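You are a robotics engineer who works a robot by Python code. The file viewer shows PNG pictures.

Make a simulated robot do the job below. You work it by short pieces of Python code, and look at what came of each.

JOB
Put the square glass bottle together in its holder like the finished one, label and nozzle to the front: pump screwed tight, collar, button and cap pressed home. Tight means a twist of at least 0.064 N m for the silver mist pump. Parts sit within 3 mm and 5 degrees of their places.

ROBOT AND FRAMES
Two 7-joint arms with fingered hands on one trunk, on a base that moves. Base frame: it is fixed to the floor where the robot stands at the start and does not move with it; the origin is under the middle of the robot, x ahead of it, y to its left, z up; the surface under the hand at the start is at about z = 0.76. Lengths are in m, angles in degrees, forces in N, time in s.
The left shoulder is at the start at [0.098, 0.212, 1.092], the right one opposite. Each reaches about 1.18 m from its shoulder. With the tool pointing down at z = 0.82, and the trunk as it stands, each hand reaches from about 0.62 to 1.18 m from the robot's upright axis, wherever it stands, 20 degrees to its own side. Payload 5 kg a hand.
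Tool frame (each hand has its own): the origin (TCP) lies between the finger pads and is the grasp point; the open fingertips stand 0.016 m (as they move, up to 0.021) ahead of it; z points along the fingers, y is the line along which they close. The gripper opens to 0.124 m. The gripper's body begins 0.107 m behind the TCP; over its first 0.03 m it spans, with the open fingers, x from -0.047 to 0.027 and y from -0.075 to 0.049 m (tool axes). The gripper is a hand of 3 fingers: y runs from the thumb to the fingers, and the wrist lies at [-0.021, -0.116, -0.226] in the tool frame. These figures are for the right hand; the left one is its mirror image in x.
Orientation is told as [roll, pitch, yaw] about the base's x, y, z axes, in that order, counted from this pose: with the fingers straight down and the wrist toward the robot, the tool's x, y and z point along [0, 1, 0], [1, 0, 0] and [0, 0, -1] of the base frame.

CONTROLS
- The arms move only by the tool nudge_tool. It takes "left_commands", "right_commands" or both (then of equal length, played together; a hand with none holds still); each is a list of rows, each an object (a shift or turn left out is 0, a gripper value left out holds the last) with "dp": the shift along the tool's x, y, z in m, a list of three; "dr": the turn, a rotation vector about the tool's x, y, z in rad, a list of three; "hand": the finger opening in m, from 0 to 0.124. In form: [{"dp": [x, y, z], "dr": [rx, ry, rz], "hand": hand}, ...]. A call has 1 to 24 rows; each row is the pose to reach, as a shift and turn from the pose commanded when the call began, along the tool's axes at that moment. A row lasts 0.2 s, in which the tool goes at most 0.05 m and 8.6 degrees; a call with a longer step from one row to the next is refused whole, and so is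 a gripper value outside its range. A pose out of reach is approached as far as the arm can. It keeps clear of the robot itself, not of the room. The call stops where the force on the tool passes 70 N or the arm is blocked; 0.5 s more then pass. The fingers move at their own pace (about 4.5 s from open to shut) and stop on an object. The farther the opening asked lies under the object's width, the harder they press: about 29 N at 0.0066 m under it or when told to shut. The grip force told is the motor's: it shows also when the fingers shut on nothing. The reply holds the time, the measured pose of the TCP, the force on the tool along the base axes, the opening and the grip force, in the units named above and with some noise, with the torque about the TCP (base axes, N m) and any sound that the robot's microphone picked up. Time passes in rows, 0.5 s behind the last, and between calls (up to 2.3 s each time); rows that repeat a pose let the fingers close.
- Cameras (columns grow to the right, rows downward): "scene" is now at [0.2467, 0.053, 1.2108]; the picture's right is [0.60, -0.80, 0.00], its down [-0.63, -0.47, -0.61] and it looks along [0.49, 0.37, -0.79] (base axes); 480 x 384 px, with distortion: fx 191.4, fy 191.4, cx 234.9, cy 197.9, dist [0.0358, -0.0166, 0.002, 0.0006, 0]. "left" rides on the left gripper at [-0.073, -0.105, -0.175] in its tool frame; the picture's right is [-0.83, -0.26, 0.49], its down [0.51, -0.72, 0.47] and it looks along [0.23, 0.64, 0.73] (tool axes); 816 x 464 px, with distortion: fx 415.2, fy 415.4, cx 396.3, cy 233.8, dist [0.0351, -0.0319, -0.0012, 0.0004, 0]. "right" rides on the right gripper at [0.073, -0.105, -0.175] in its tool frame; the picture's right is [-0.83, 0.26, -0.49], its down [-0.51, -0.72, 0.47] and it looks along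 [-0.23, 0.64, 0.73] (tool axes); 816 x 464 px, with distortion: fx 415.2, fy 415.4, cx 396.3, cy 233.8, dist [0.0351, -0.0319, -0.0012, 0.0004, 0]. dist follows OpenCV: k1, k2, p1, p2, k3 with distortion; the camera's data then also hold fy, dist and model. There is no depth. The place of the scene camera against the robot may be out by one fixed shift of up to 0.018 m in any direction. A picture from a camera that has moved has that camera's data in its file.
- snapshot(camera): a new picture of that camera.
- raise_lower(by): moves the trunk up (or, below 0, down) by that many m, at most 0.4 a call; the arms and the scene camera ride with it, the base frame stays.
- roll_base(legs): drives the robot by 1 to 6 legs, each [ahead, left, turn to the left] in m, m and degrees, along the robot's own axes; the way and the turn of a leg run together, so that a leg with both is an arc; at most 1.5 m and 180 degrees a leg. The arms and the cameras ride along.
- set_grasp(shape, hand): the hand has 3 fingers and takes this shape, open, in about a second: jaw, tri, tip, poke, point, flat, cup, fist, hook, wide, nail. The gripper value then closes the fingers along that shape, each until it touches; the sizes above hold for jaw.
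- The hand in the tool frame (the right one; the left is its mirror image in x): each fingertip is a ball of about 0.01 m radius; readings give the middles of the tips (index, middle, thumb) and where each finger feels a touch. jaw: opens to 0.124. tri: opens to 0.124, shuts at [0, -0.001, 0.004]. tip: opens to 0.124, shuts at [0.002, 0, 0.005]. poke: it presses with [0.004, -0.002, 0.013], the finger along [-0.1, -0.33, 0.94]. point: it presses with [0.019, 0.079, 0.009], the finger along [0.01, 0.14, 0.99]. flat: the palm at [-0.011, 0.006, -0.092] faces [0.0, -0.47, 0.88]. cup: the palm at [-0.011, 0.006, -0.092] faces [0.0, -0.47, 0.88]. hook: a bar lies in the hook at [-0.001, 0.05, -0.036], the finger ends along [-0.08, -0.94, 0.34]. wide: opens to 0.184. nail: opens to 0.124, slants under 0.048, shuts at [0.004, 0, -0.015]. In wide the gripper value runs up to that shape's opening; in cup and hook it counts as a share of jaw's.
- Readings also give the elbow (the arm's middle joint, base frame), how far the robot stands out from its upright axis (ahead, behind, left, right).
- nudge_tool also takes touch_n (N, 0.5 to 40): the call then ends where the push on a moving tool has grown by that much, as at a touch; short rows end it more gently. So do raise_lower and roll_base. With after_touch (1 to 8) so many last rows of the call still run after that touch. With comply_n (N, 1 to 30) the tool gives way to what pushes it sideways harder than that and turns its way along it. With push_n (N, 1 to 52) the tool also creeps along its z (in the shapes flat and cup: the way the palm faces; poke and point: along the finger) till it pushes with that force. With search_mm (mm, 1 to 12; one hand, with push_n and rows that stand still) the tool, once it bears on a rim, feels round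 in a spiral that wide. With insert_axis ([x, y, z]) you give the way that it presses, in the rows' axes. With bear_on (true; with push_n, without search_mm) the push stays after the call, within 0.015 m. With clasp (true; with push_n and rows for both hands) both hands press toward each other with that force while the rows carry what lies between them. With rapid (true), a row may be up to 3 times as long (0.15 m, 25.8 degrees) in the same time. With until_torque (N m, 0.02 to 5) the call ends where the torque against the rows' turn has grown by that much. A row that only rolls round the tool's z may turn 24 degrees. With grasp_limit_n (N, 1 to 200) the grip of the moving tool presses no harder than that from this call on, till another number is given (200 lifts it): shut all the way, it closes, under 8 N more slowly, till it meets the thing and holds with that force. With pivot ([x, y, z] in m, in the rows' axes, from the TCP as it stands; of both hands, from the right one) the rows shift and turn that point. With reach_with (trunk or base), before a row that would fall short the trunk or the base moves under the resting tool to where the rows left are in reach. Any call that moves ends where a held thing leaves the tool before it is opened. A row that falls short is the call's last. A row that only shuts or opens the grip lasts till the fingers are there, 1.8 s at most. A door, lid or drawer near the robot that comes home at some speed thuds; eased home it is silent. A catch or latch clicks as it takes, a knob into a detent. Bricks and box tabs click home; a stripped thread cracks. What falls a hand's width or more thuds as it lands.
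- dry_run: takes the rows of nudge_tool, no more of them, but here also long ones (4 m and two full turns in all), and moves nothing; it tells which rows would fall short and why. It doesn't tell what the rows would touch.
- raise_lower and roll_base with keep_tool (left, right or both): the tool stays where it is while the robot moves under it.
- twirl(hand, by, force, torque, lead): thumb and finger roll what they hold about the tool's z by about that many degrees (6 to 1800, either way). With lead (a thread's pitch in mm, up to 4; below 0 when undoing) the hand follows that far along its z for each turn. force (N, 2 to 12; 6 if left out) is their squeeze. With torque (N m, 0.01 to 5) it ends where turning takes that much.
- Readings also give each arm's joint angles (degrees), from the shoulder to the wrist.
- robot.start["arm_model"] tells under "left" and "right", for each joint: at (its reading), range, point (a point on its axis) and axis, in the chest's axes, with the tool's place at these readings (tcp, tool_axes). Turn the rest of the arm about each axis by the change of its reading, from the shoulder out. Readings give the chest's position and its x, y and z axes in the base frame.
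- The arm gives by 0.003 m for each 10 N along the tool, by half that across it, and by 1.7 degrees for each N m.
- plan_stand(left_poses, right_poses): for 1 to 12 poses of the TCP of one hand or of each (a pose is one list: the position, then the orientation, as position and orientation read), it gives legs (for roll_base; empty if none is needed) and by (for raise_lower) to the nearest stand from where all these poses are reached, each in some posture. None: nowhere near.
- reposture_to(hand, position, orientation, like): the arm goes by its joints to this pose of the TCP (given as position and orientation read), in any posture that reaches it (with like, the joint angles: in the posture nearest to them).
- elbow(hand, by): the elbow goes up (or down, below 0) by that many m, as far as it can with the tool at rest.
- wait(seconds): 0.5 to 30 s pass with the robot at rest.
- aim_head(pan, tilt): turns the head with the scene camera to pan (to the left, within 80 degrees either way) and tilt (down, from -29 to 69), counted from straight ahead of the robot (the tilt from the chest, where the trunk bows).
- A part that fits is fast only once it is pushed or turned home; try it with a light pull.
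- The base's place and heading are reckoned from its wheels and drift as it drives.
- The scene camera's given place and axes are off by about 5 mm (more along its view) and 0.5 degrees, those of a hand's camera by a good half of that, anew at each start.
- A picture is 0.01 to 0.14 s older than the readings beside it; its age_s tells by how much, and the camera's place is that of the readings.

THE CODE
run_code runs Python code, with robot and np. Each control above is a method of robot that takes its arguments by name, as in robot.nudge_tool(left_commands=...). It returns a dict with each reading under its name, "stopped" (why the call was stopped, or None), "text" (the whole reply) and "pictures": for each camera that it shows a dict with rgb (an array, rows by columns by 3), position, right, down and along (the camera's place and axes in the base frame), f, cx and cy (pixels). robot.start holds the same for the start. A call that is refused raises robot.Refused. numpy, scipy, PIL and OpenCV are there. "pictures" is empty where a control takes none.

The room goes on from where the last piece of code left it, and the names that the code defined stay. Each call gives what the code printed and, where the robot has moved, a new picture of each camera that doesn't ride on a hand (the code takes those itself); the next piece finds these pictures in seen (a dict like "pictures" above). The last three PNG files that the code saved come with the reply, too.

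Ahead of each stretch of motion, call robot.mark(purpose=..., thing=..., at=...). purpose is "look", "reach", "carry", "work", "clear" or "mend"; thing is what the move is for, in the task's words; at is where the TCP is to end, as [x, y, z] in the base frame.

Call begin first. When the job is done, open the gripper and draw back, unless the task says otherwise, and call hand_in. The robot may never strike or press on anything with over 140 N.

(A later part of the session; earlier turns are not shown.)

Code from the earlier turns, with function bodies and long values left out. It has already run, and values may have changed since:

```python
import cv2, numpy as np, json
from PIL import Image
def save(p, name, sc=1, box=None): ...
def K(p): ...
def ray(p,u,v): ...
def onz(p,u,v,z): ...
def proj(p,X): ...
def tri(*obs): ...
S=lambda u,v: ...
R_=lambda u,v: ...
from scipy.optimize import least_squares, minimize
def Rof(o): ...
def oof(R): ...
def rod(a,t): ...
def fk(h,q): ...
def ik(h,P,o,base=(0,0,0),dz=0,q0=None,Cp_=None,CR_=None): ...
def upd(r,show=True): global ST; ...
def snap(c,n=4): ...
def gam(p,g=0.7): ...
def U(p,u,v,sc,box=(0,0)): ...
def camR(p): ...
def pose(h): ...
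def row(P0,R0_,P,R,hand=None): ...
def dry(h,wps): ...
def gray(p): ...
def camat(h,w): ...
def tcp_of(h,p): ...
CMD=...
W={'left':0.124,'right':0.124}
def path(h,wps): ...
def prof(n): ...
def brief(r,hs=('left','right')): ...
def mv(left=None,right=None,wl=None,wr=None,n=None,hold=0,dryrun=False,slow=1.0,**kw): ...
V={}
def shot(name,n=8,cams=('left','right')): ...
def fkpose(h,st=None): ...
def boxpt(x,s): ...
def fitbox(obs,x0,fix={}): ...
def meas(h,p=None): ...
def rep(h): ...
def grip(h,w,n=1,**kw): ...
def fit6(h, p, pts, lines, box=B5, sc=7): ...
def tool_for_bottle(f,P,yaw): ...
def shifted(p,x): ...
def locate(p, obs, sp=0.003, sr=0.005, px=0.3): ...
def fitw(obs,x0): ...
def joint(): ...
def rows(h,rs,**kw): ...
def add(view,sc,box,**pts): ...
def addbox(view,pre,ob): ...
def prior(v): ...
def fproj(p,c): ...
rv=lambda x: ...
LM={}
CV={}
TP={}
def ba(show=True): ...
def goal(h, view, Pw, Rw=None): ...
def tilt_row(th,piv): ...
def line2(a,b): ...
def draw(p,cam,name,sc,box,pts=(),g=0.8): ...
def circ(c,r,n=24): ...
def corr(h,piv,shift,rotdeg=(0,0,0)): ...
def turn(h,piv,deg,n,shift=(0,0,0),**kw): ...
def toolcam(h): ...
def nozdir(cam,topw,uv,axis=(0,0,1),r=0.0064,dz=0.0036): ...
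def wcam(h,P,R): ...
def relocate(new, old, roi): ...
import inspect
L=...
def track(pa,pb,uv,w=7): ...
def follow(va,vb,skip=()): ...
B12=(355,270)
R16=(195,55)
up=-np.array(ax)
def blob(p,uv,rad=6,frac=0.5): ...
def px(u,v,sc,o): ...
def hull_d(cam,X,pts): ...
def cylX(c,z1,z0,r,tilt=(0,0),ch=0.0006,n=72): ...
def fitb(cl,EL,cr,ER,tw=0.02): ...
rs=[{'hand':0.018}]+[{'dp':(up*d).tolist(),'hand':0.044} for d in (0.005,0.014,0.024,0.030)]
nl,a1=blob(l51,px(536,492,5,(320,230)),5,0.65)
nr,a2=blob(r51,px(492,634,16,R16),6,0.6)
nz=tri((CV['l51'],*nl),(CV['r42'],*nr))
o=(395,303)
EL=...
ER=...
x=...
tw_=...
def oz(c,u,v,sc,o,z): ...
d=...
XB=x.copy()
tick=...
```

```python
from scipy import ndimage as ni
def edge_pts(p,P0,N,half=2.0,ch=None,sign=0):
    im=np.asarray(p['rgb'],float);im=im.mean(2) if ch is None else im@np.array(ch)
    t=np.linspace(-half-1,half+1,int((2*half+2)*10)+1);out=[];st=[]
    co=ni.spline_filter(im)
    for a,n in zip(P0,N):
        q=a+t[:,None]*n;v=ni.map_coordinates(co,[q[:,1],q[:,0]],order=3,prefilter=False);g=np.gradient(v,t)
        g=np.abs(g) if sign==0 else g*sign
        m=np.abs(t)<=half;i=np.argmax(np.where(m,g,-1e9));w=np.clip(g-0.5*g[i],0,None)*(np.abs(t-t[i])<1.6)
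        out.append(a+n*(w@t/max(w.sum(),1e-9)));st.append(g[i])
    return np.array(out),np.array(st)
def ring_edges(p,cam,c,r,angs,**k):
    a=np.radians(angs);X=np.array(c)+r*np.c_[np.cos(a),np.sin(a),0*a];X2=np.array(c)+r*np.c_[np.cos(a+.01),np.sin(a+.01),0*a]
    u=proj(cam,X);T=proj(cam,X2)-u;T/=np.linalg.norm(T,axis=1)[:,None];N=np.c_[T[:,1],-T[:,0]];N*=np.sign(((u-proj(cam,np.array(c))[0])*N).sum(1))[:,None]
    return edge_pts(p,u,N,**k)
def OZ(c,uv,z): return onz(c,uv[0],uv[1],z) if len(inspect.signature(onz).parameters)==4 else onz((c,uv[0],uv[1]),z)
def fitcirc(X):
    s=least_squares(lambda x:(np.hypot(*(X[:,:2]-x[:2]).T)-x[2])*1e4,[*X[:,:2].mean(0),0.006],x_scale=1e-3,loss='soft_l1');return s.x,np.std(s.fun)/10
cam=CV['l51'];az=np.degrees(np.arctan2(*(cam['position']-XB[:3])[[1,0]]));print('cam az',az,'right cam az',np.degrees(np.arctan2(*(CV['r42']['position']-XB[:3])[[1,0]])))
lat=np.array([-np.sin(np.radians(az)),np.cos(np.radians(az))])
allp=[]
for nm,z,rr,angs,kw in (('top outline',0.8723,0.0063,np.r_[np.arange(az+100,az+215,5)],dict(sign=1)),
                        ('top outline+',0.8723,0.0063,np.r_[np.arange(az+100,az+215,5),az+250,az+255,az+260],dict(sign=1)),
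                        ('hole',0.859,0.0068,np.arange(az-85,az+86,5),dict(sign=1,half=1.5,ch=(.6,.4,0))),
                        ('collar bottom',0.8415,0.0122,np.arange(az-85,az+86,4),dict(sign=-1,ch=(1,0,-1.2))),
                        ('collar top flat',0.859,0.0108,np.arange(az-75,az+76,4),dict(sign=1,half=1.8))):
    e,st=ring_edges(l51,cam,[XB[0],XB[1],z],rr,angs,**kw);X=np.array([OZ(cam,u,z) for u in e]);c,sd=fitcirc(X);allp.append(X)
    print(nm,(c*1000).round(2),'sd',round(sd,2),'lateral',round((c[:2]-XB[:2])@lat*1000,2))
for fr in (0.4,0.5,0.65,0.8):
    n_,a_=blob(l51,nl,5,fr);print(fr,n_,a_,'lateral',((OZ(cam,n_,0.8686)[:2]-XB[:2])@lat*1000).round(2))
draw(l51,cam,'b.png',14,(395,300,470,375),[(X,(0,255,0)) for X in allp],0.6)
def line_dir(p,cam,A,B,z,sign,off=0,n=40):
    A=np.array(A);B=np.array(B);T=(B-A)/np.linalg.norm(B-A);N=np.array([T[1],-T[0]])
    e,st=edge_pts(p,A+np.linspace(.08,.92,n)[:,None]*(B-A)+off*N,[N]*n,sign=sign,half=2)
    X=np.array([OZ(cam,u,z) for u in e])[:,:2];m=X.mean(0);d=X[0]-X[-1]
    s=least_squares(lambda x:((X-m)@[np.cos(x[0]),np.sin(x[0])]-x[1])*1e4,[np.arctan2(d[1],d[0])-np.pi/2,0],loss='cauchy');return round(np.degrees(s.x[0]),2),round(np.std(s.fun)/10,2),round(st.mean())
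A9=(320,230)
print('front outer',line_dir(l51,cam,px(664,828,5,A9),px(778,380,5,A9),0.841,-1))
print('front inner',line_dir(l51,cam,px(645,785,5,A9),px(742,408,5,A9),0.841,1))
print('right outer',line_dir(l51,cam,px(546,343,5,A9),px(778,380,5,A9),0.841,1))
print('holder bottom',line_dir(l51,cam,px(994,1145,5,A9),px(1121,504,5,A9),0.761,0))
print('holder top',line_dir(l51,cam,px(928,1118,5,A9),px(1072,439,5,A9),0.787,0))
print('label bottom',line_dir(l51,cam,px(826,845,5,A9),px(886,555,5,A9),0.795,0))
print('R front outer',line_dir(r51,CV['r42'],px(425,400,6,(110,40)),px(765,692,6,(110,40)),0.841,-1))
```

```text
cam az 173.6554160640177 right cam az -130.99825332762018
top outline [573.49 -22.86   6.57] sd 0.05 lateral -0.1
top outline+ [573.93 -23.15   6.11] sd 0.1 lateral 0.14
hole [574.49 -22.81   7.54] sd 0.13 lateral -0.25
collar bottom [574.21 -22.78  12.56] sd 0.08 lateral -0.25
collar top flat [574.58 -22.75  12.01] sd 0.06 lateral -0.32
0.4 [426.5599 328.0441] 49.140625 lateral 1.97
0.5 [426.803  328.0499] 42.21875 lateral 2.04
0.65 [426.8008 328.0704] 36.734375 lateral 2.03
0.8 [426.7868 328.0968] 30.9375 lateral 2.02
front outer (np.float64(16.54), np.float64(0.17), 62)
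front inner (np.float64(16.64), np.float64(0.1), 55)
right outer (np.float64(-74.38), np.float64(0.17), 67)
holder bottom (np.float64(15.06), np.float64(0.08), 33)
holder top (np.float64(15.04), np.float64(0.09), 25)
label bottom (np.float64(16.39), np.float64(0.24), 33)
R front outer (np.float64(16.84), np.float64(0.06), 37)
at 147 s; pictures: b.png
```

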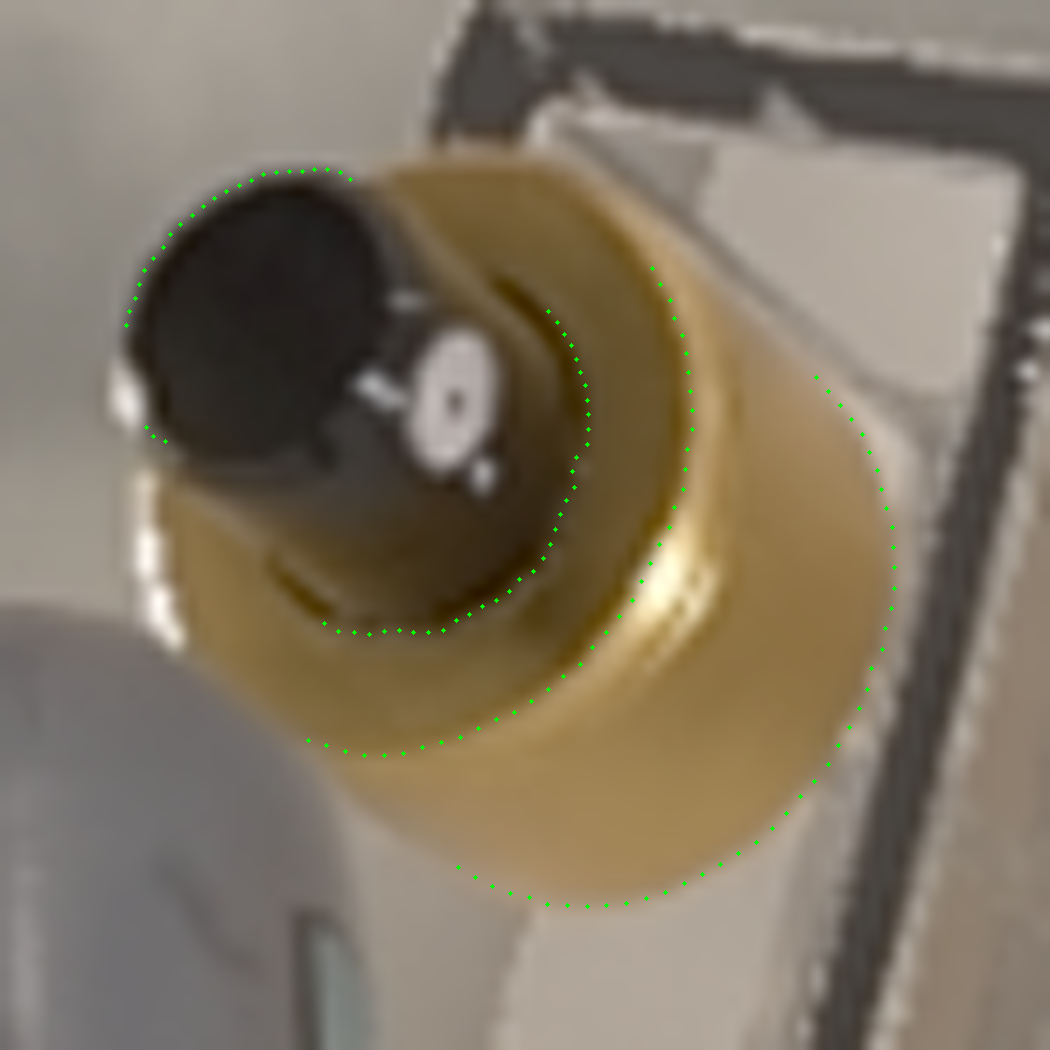

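```python
def hole(p,uv):
    im=np.asarray(p['rgb'],float).mean(2);g=np.mgrid[-1.5:1.51:.05,-1.5:1.51:.05]
    v=ni.map_coordinates(im,[uv[1]+g[0],uv[0]+g[1]],order=3);w=np.clip((v.min()+0.4*(np.median(v)-v.min()))-v,0,None)
    return np.array([uv[0]+(w*g[1]).sum()/w.sum(),uv[1]+(w*g[0]).sum()/w.sum()])
Aw=OZ(CV['l51'],px(645,785,5,A9),0.841);Bw=OZ(CV['l51'],px(742,408,5,A9),0.841)
for v,h0,zt in (('l47',px(708,537,20,(365,285)),0.8768),('l48',px(649,483,20,(365,285)),0.8768),('l49',px(589,486,20,(365,285)),0.8725),('l50',px(510,474,12,B12),0.8727),('l51',px(649,514,20,(395,303)),0.8727)):
    cam=CV[v];p=V[v];az=np.degrees(np.arctan2(*(cam['position']-XB[:3])[[1,0]]));lat=np.array([-np.sin(np.radians(az)),np.cos(np.radians(az))])
    A_,B_=proj(cam,Aw+0.15*(Bw-Aw))[0],proj(cam,Bw)[0]
    res=[]
    for nm,z,rr,angs,kw in (('cb',0.8415,0.0122,np.arange(az-25,az+70,3),dict(sign=-1,ch=(1,0,-1.2))),('ct',0.859,0.0112,np.arange(az-15,az+110,3),dict(sign=1,half=1.8))):
        e,st=ring_edges(p,cam,[XB[0],XB[1],z],rr,angs,**kw);X=np.array([OZ(cam,u,z) for u in e]);R_=0.01256 if nm=='cb' else 0.0116
        s=least_squares(lambda x:(np.hypot(*(X[:,:2]-x).T)-R_)*1e4,XB[:2],x_scale=1e-3,loss='soft_l1');res.append(round((s.x-XB[:2])@lat*1000,2))
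    h=hole(p,h0);nl_=(OZ(cam,h,zt-0.0042)[:2]-XB[:2])@lat*1000
    print(v,'az',round(az,1),'bottle',line_dir(p,cam,A_,B_,0.841,1)[0],'collar lat',res,'hole lat',round(nl_,2),'dir',round(az-360+np.degrees(np.arcsin((nl_-np.mean(res))/6.55)),1))
for v,uv in (('r47',(226.3,89.3)),('r48',(227.6,89.7)),('r49',(226.3,94.3)),('r50',(225.3,94)),('r51',(225.2,94))):
    p=V[v];cam=CV['r42'];az=-131.
    e,st=ring_edges(p,cam,[XB[0],XB[1],0.8415],0.0122,np.arange(az-88,az+89,4),sign=-1,ch=(1,0,-1.1),half=3);X=np.array([OZ(cam,u,0.8415) for u in e]);c,sd=fitcirc(X)
    lat=np.array([-np.sin(np.radians(az)),np.cos(np.radians(az))]);n_,a_=blob(p,uv,6,0.6)
    print(v,line_dir(p,cam,px(425,400,6,(110,40)),px(765,692,6,(110,40)),0.841,-1)[0],(c*1000).round(2),'collar lat',round((c[:2]-XB[:2])@lat*1000,2),'noz lat',round((OZ(cam,n_,0.869)[:2]-XB[:2])@lat*1000,2))
```

```text
l47 az 174.6 bottle 15.05 collar lat [np.float64(-0.54), np.float64(-0.43)] hole lat 1.96 dir -163.5
l48 az 174.7 bottle 14.41 collar lat [np.float64(-0.3), np.float64(-0.05)] hole lat 2.19 dir -164.1
l49 az 174.5 bottle 14.81 collar lat [np.float64(-0.26), np.float64(-0.08)] hole lat 1.66 dir -169.3
l50 az 174.6 bottle 16.78 collar lat [np.float64(0.0), np.float64(0.13)] hole lat 2.2 dir -166.4
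l51 az 173.7 bottle 16.59 collar lat [np.float64(-0.15), np.float64(0.01)] hole lat 2.03 dir -167.6
r47 15.19 [573.84 -21.91  12.27] collar lat -0.57 noz lat -4.25
r48 14.49 [574.34 -22.19  12.3 ] collar lat -0.01 noz lat -3.47
r49 14.83 [574.52 -22.84  12.27] collar lat 0.54 noz lat -3.55
r50 16.82 [574.03 -22.28  12.33] collar lat -0.19 noz lat -4.05
r51 16.84 [573.96 -22.32  12.32] collar lat -0.22 noz lat -4.12
at 147 s; pictures: none, as the robot has not moved
```

```python
shot('52',24)
def rect(p,cam,c=None,zs=(0.885,0.825),w=0.018,res=0.00005):
    c=XB[:2] if c is None else c
    az=np.arctan2(*(cam['position'][:2]-c)[[1,0]]);lat=np.array([-np.sin(az),np.cos(az),0])
    s=np.arange(-w,w+res/2,res);z=np.arange(zs[0],zs[1],-res)
    X=np.array([c[0],c[1],0])+s[None,:,None]*lat+z[:,None,None]*np.array([0,0,1.])
    u=proj(cam,X.reshape(-1,3));im=np.asarray(p['rgb'],float)
    return np.stack([ni.map_coordinates(im[...,k],[u[:,1],u[:,0]],order=3).reshape(len(z),len(s)) for k in range(3)],-1),s,z
RL,s_,zl=rect(l52,CV['l51'],zs=(0.887,0.817));RR,s_,zr=rect(r52,CV['r42'],zs=(0.887,0.817))
def show(im,name):
    a=(255*(np.clip(im,0,255)/255)**0.6).astype(np.uint8).copy();a[::6,a.shape[1]//2]=(0,255,0);Image.fromarray(a).save(name)
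show(RL,'a.png');show(RR,'b.png')
```

```text
at 147 s; pictures: a.png, b.png
```

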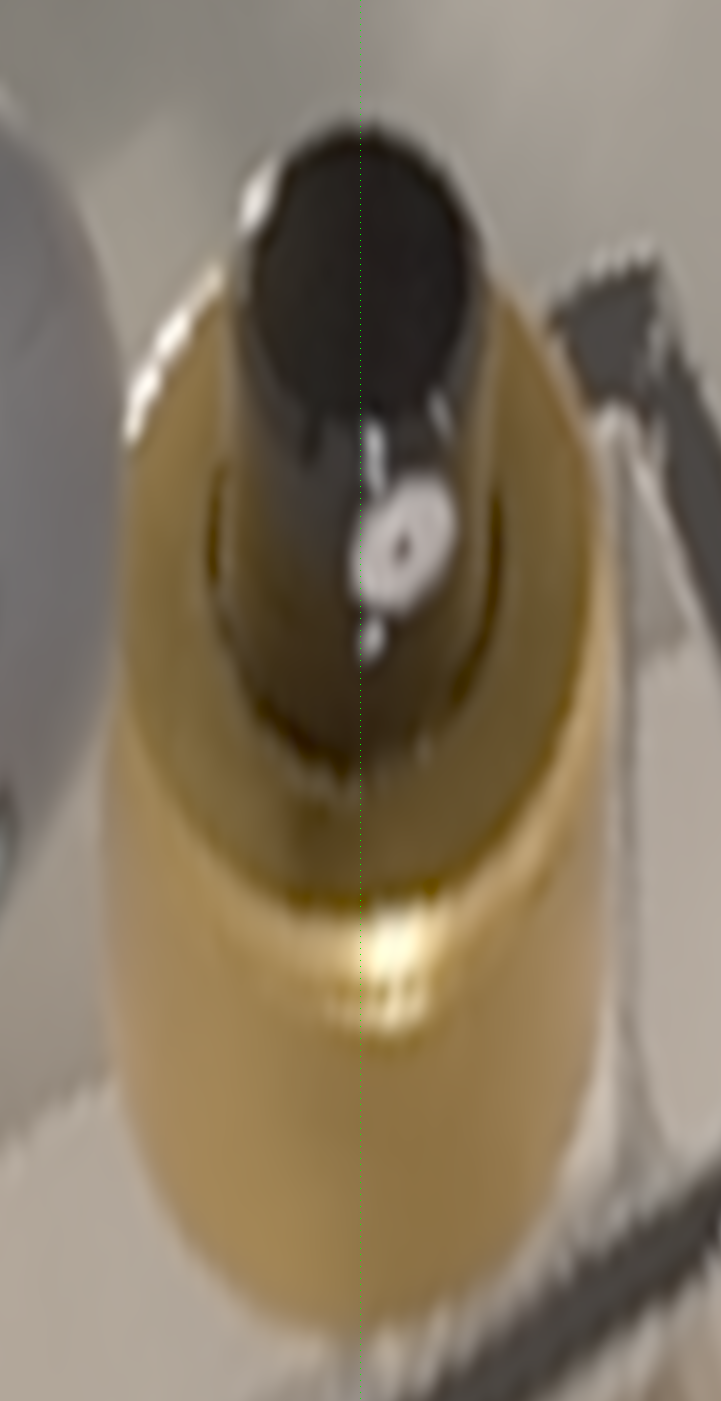

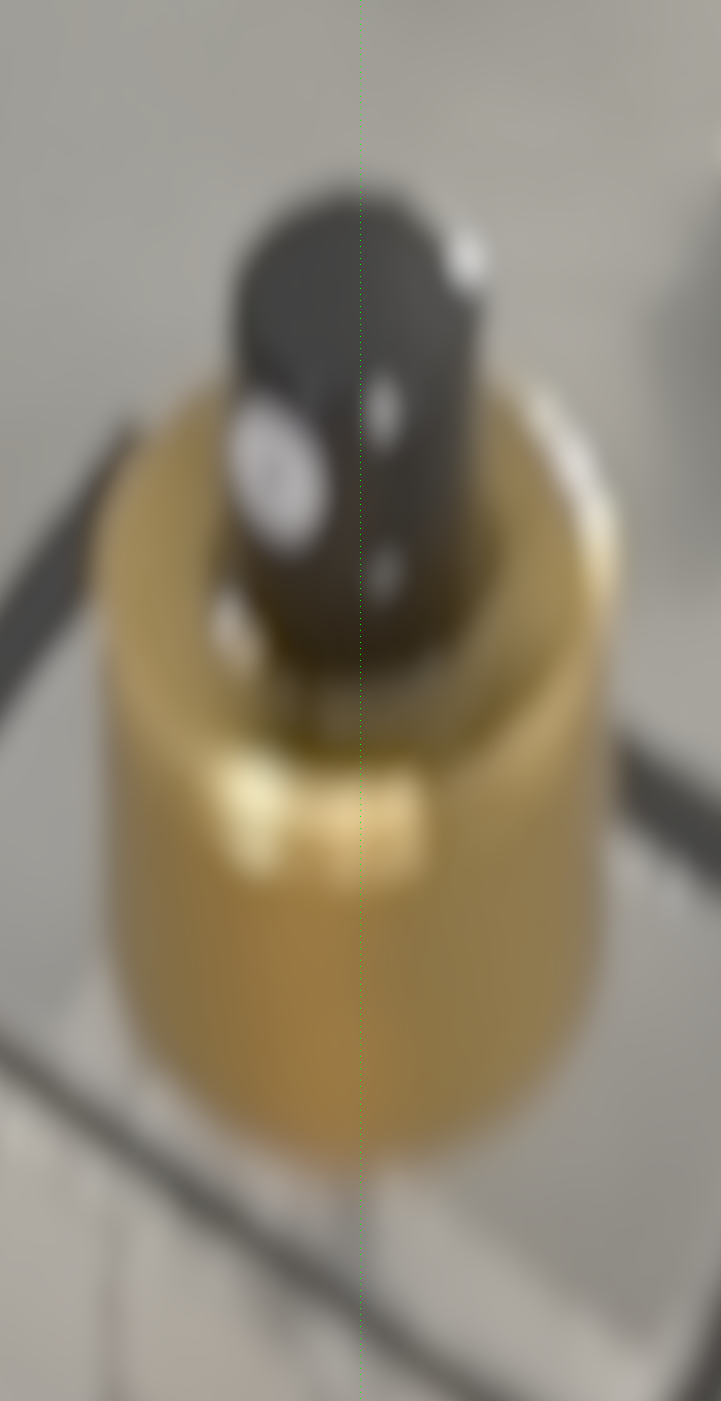

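```python
robot.mark(purpose='mend',thing='button',at=[0.5772,-0.0198,0.8555])
g=goal('left','l51',[0.5771,-0.0199,0.8558]);print(np.round(g,4))
r=mv(left=g,wl=0.02,n=6);rep('left')
shot('53')
follow('l50','l53');ba(False);P,R=TP['l53'];print(P,oof(R),'top in tool',R.T@(XB[:3]-P))
save(gam(l53,0.6),'b.png',12,(355,270,455,370));draw(r53,CV['r42'],'a.png',16,(195,55,265,140),[],0.5)
```

```text
[  0.5774  -0.02     0.8552  -0.4896  -3.0322 -36.6025]
t 148.3 stopped: None
   left_position: [0.5791, -0.0221, 0.8562]
   left_orientation: [-0.5, -2.8, -36.6]
   left_force: [-0.1, -1.2, 0.4]
   left_moment: [0.0, -0.02, -0.02]
   left_width: 0.0198
   left_grip_force: 0.0
   left_shape: nail
   left_fingertips: [[-0.0055, 0.0191, -0.0153], [0.0125, -0.0035, -0.0573], [-0.0021, -0.0206, -0.0172]]
   left_joint angles: [-28.3, 139.9, 55.1, 112.7, 70.1, -35.4, 51.0]
   left_elbow: [0.2928, 0.4341, 1.2414]
   left joints allow a turn about the tool's z of: [10.0, -60.0]
left meas [ 0.5793 -0.0226  0.8562] [ -0.43  -2.81 -36.64] minus cmd [ 0.0019 -0.0026  0.001 ]
{'hNRt': [1.0, 4.3], 'hNRb': [0.9, 4.1], 'hNLt': [0.9, 4.6], 'hNLb': [1.1, 5.0], 'hR': [0.8, 3.8], 'hL': [1.0, 4.2]}
HE left [-0.5  0.6  1.6] [-0.12  0.09 -0.17] sd [0.5 0.5 1.5] right [ 3.7 -2.1 -1.3] [-0.06  0.02  0.1 ] sd [0.6 0.6 1.5] pre [-0.7071  1.6463 -3.0397]
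[ 0.5784 -0.0219  0.8564] [ -0.446   -2.7876 -36.6143] top in tool [-0.0038 -0.0024 -0.0164]
at 148 s; pictures: scene, b.png, a.png
```

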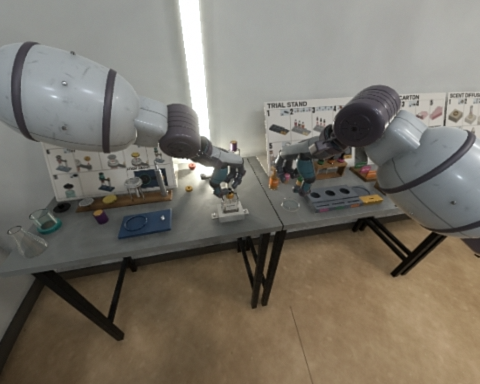

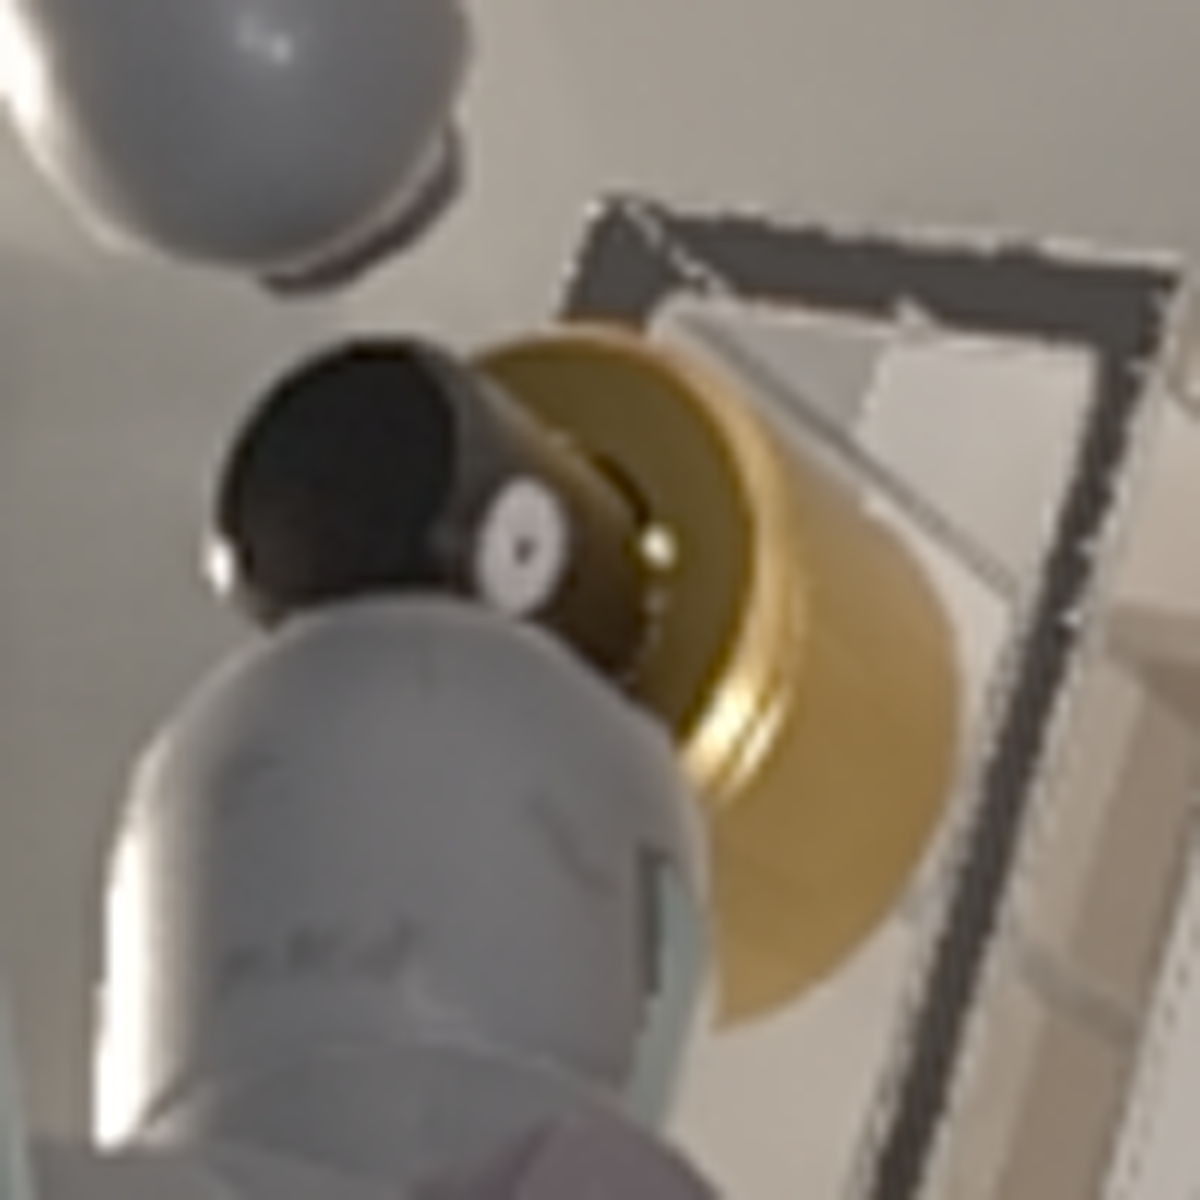

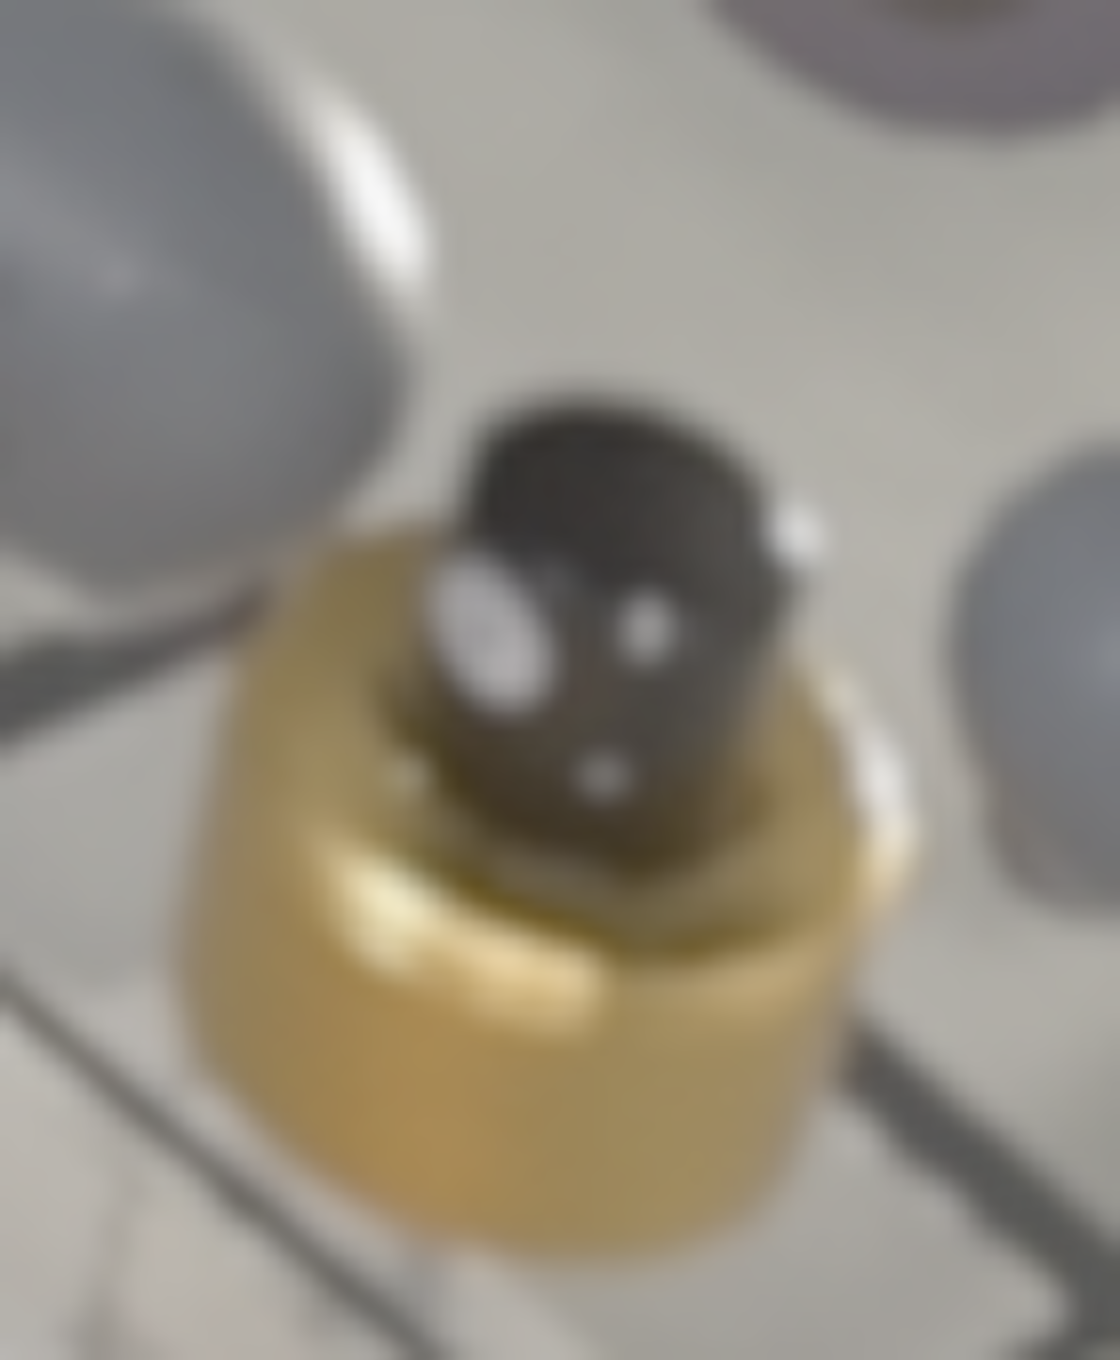

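```python
def nozerr(p):
    cam=CV['r42'];az=-131.
    e,st=ring_edges(p,cam,[XB[0],XB[1],0.8415],0.0122,np.arange(az-88,az+89,4),sign=-1,ch=(1,0,-1.1),half=3.5);X=np.array([OZ(cam,u,0.8415) for u in e]);c,sd=fitcirc(X)
    lat=np.array([-np.sin(np.radians(az)),np.cos(np.radians(az))]);n_,a_=blob(p,(225.8,94.2),6,0.6);n_,a_=blob(p,n_,6,0.6)
    b=line_dir(p,cam,px(425,400,6,(110,40)),px(765,692,6,(110,40)),0.841,-1)[0]
    d=(OZ(cam,n_,0.869)[:2]-c[:2])@lat*1000;th=az+np.degrees(np.arcsin(d/6.52))
    print('bottle',b,'collar',(c*1000).round(2),'offset',round(d,2),'area',a_,'nozzle',round(th,1),'error',round(th+180-b,1))
nozerr(r53)
robot.mark(purpose='mend',thing='button',at=[0.5768,-0.0194,0.8552])
dp=[0.0005,-0.0019,0.0012]
r=rows('left',[{'dp':dp},{'dp':dp,'hand':0.0}],grasp_limit_n=4);W['left']=0.0
shot('54');nozerr(r54)
save(gam(l54,0.6),'b.png',12,(355,270,455,370));draw(r54,CV['r42'],'a.png',16,(195,55,265,140),[],0.5)
```

```text
bottle 16.82 collar [574.02 -22.29  12.36] offset -3.85 area 38.265625 nozzle -167.1 error -4.0
t 149.8 stopped: None
   left_position: [0.5777, -0.0206, 0.8558]
   left_orientation: [-0.3, -2.6, -36.6]
   left_force: [-0.3, -0.2, 0.5]
   left_moment: [-0.02, -0.02, -0.01]
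   left_width: 0.0091
   left_grip_force: 4.2
   left_shape: nail
   left_fingertips: [[-0.0065, 0.0135, -0.0147], [0.012, -0.0043, -0.0644], [-0.0026, -0.0158, -0.017]]
   left_touch: [[-0.0049, 0.0059, -0.0152], -, [-0.0034, -0.0067, -0.0147]]
   left_joint angles: [-28.3, 139.7, 55.0, 112.9, 69.8, -35.4, 51.2]
   left_elbow: [0.2938, 0.4306, 1.2417]
   left joints allow a turn about the tool's z of: [10.0, -60.0]
left meas [ 0.5775 -0.0203  0.8548] [ -0.34  -2.69 -36.63] minus cmd [0. 0. 0.]
bottle 16.25 collar [573.79 -21.96  12.34] offset -3.98 area 38.5 nozzle -168.7 error -4.9
at 150 s; pictures: scene, b.png, a.png
```

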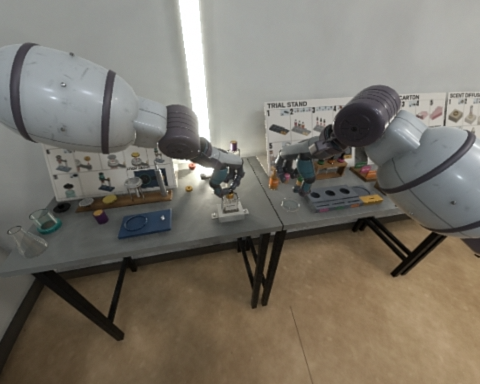

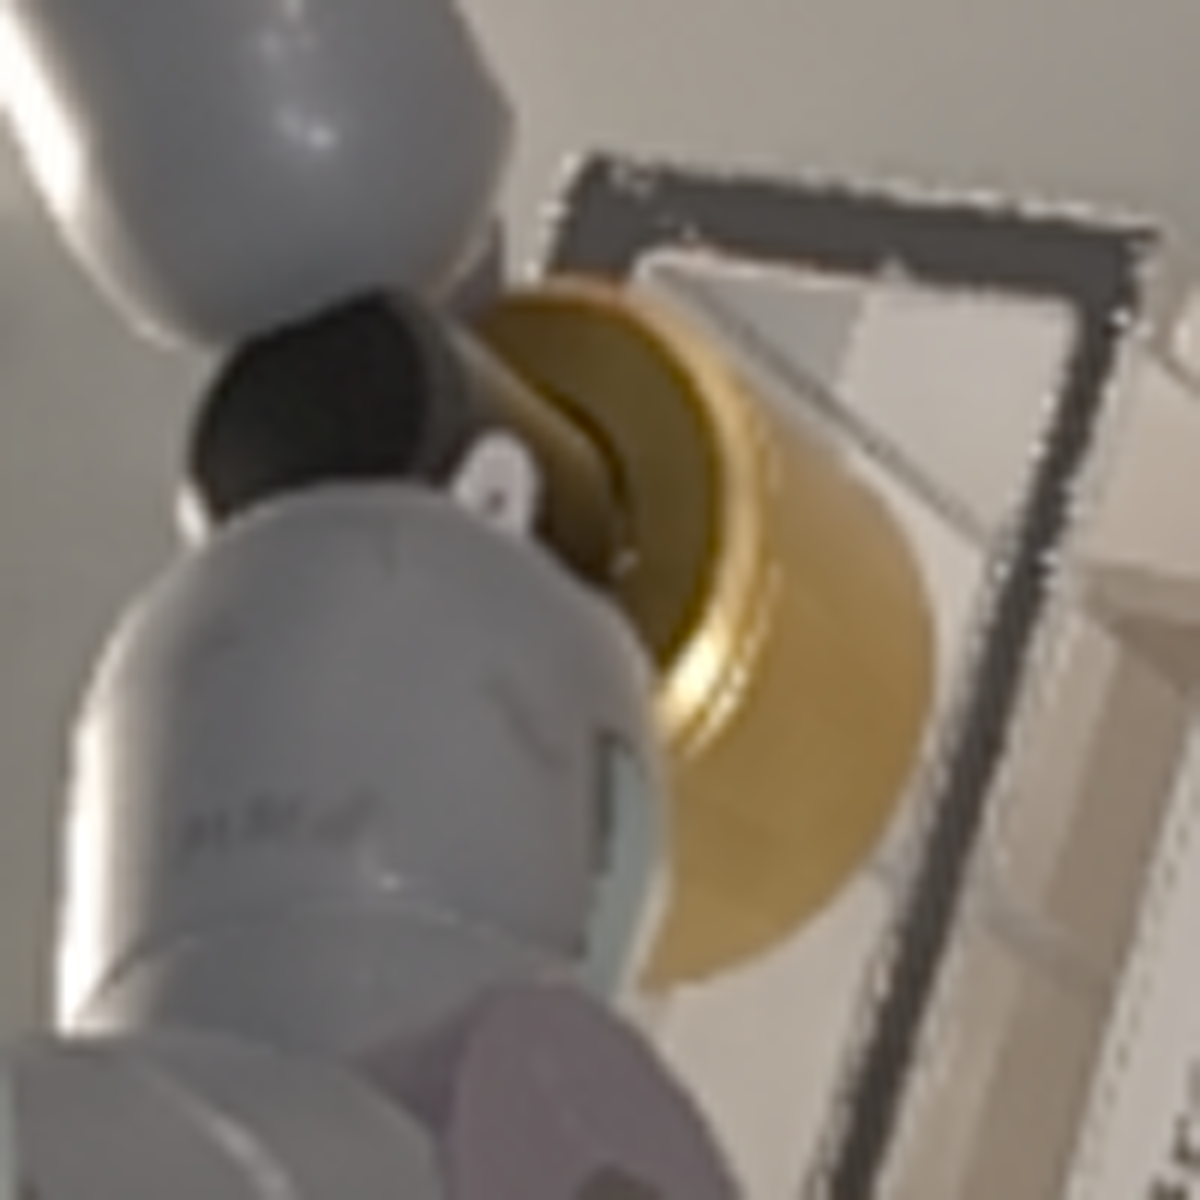

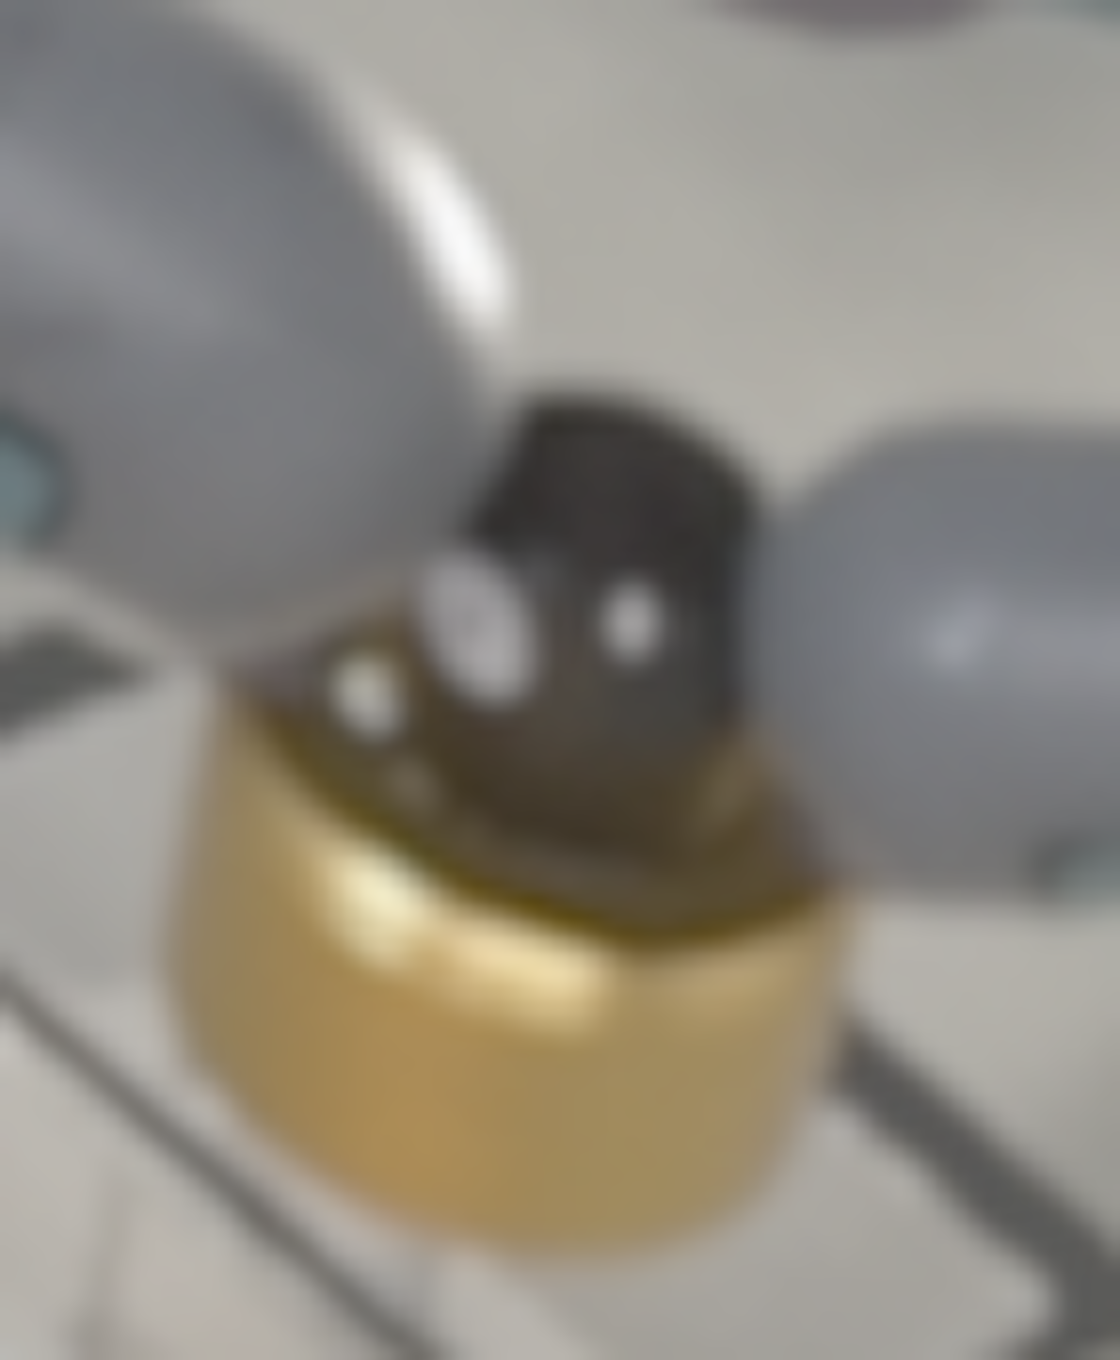

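```python
P,R=CMD['left'];pv=P+R@np.array([-0.0042,-0.0005,-0.016])
d=mv(left=corr('left',pv,(0,0,0),(0,0,14)),dryrun=True)
d=mv(left=corr('left',pv,(0,0,0),(0,0,8)),dryrun=True)
if 'short' not in d['text']:
    r=turn('left',[-0.0042,-0.0005,-0.016],8,4)
    shot('55');nozerr(r55)
    save(gam(l55,0.6),'b.png',12,(355,270,455,370));draw(r55,CV['r42'],'a.png',16,(195,55,265,140),[],0.5)
```

```text
2 rows every row is in reach
left fingertips at the last pose, as now bent (base frame): [[0.585, -0.03, 0.871], [0.575, -0.005, 0.919], [0.56, -0.016, 0.871]]
1 rows every row is in reach
left fingertips at the last pose, as now bent (base frame): [[0.584, -0.031, 0.871], [0.577, -0.005, 0.919], [0.56, -0.014, 0.871]]
t 151.0 stopped: None
   left_position: [0.5775, -0.0204, 0.8553]
   left_orientation: [-0.6, -2.7, -28.6]
   left_force: [-1.1, -0.2, 1.0]
   left_moment: [-0.01, -0.01, 0.01]
   left_width: 0.0091
   left_grip_force: 3.7
   left_shape: nail
   left_fingertips: [[-0.0065, 0.0135, -0.0147], [0.0133, -0.0038, -0.0662], [-0.0016, -0.0161, -0.0168]]
   left_touch: [[-0.0046, 0.0055, -0.0155], -, [-0.0033, -0.007, -0.0161]]
   left_joint angles: [-29.5, 139.9, 56.8, 114.4, 63.3, -41.6, 63.3]
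   left_elbow: [0.2963, 0.428, 1.2381]
   left joints allow a turn about the tool's z of: [20.0, -50.0]
left meas [ 0.5773 -0.0196  0.8543] [ -0.55  -2.72 -28.59] minus cmd [0. 0. 0.]
bottle 16.96 collar [574.01 -22.07  12.24] offset -3.72 area 38.125 nozzle -165.8 error -2.7
at 151 s; pictures: scene, b.png, a.png
```

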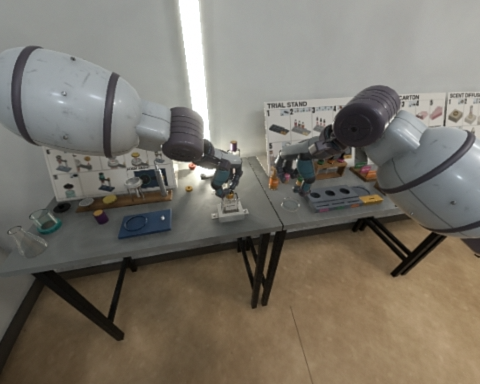

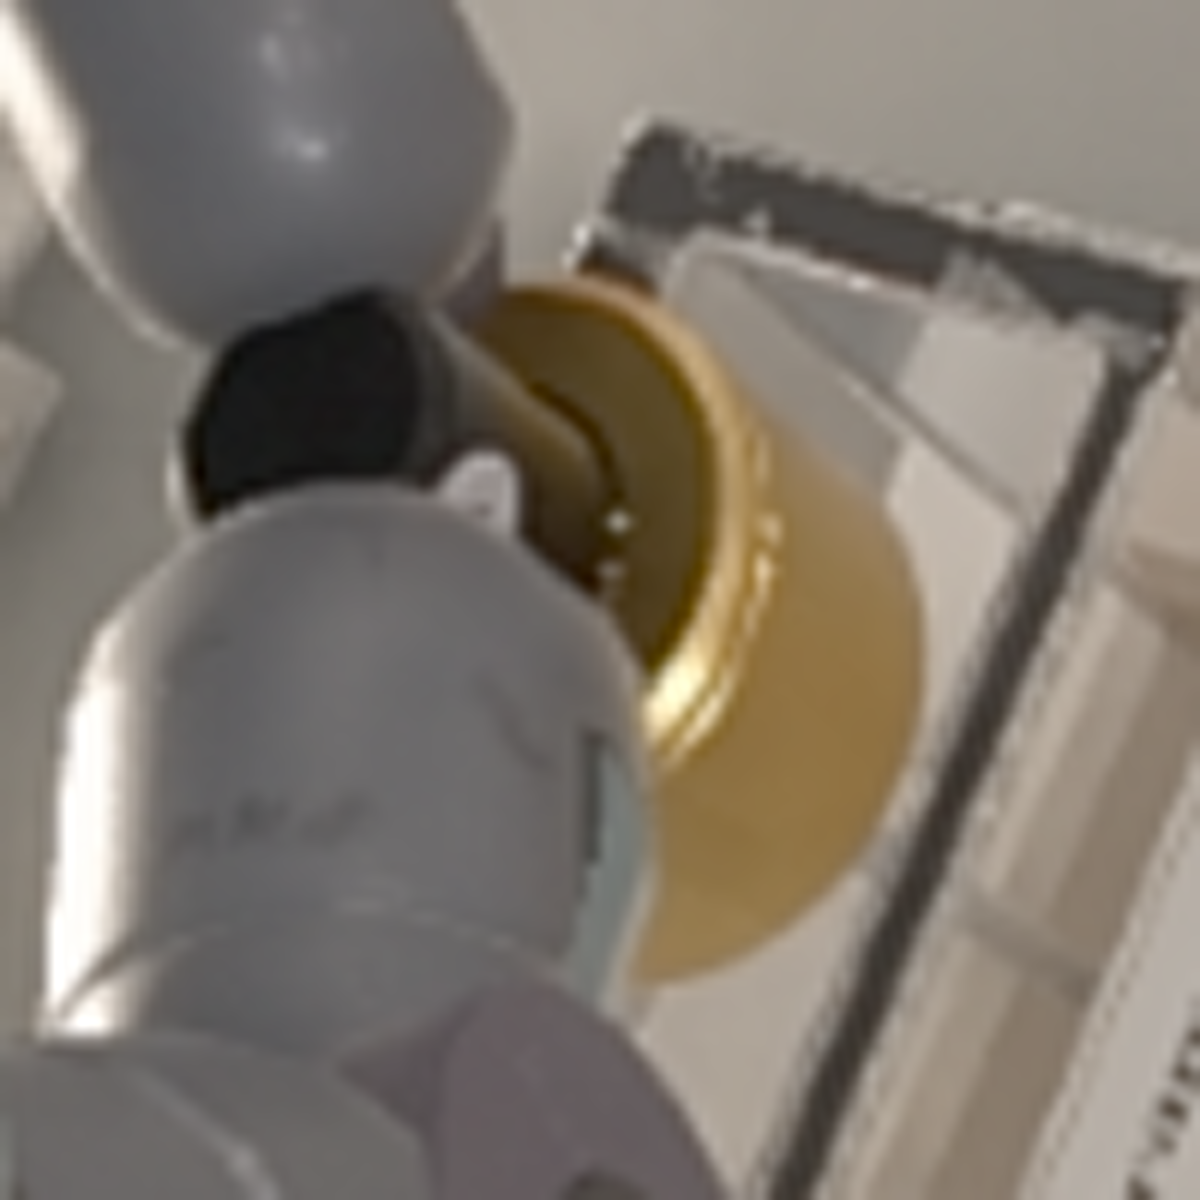

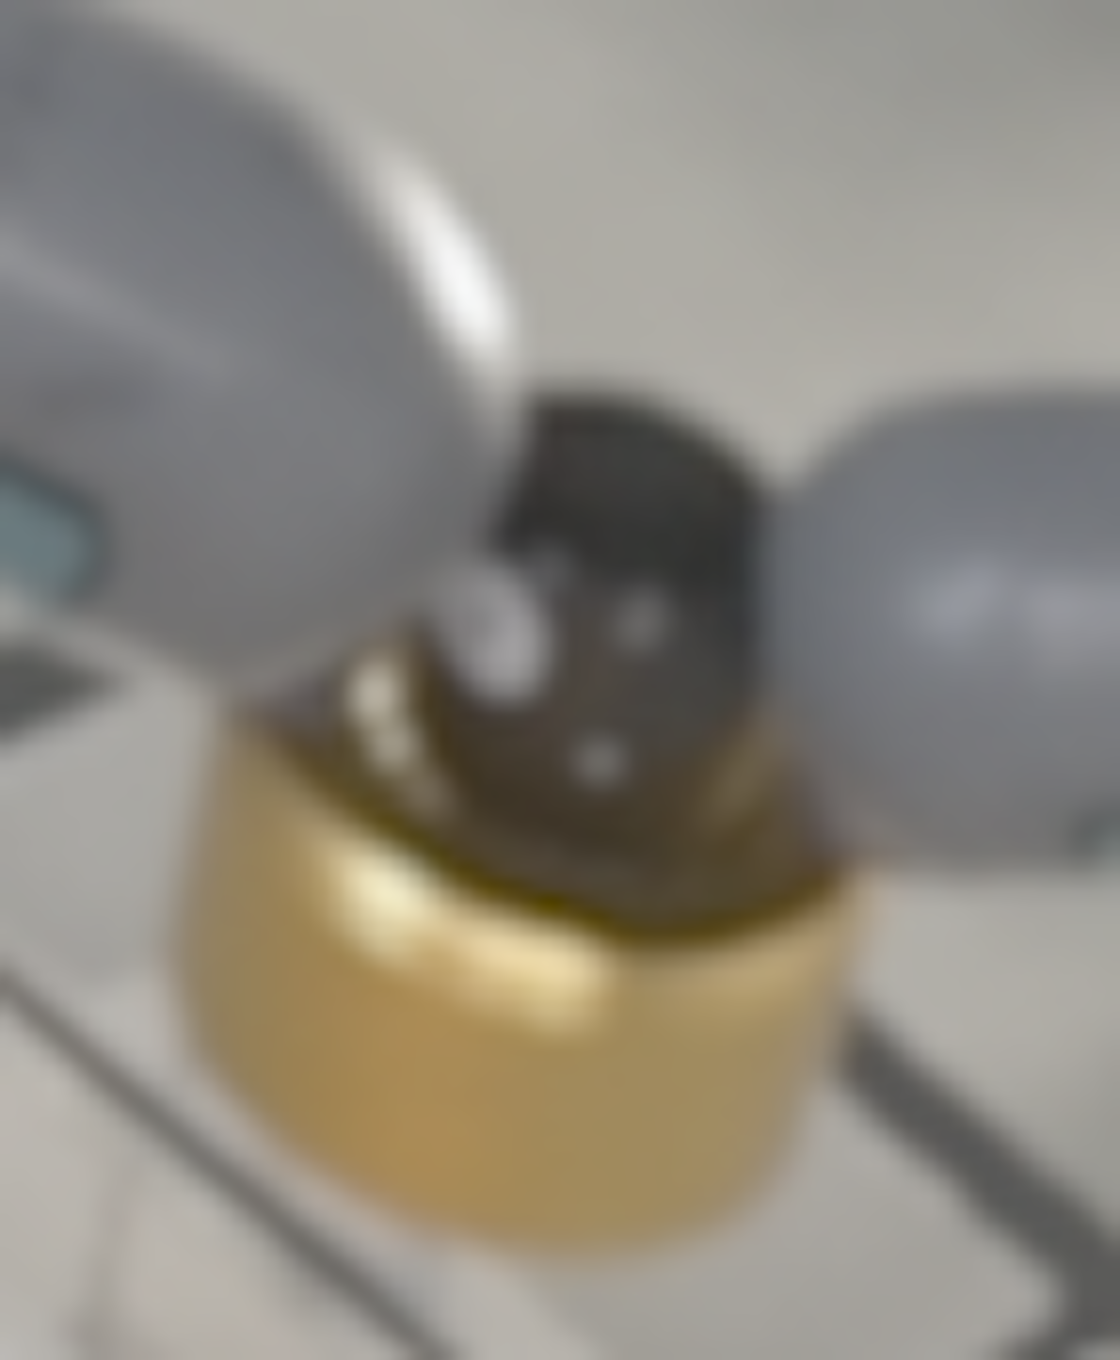

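```python
def nozedge(p):
    im,s,z=rect(p,CV['r42'],zs=(0.887,0.817));g=im[...,1]
    def ed(A,r0,r1,c0,c1,sg):
        v=A[r0:r1].mean(0);d=np.gradient(v)*sg;d=d[c0:c1];w=np.clip(d-0.5*d.max(),0,None);return (w@s[c0:c1])/w.sum()*1000
    y=im[...,0]-1.1*im[...,2]
    l1,r1=ed(y,820,900,70,150,1),ed(y,820,900,570,650,-1)
    e=ed(g,470,510,290,365,-1)
    return round(e,2),round((l1+r1)/2,2),round(e-(l1+r1)/2,2),im
ims=[]
for v in ('r49','r50','r51','r52','r53','r54','r55'):
    a=nozedge(V[v]);print(v,a[:3]);ims.append(a[3][100:1000,60:660])
im=np.concatenate(ims[-3:],1);a=(255*(np.clip(im,0,255)/255)**0.6).astype(np.uint8).copy();a[::6,300::600]=(0,255,0);Image.fromarray(a).save('a.png')
```

```text
r49 (np.float64(-1.49), np.float64(0.55), np.float64(-2.04))
r50 (np.float64(-1.94), np.float64(-0.16), np.float64(-1.78))
r51 (np.float64(-1.92), np.float64(-0.2), np.float64(-1.72))
r52 (np.float64(-1.93), np.float64(-0.22), np.float64(-1.7))
r53 (np.float64(-2.04), np.float64(-0.26), np.float64(-1.78))
r54 (np.float64(-2.71), np.float64(-0.6), np.float64(-2.11))
r55 (np.float64(-2.24), np.float64(-0.42), np.float64(-1.82))
at 151 s; pictures: a.png
```

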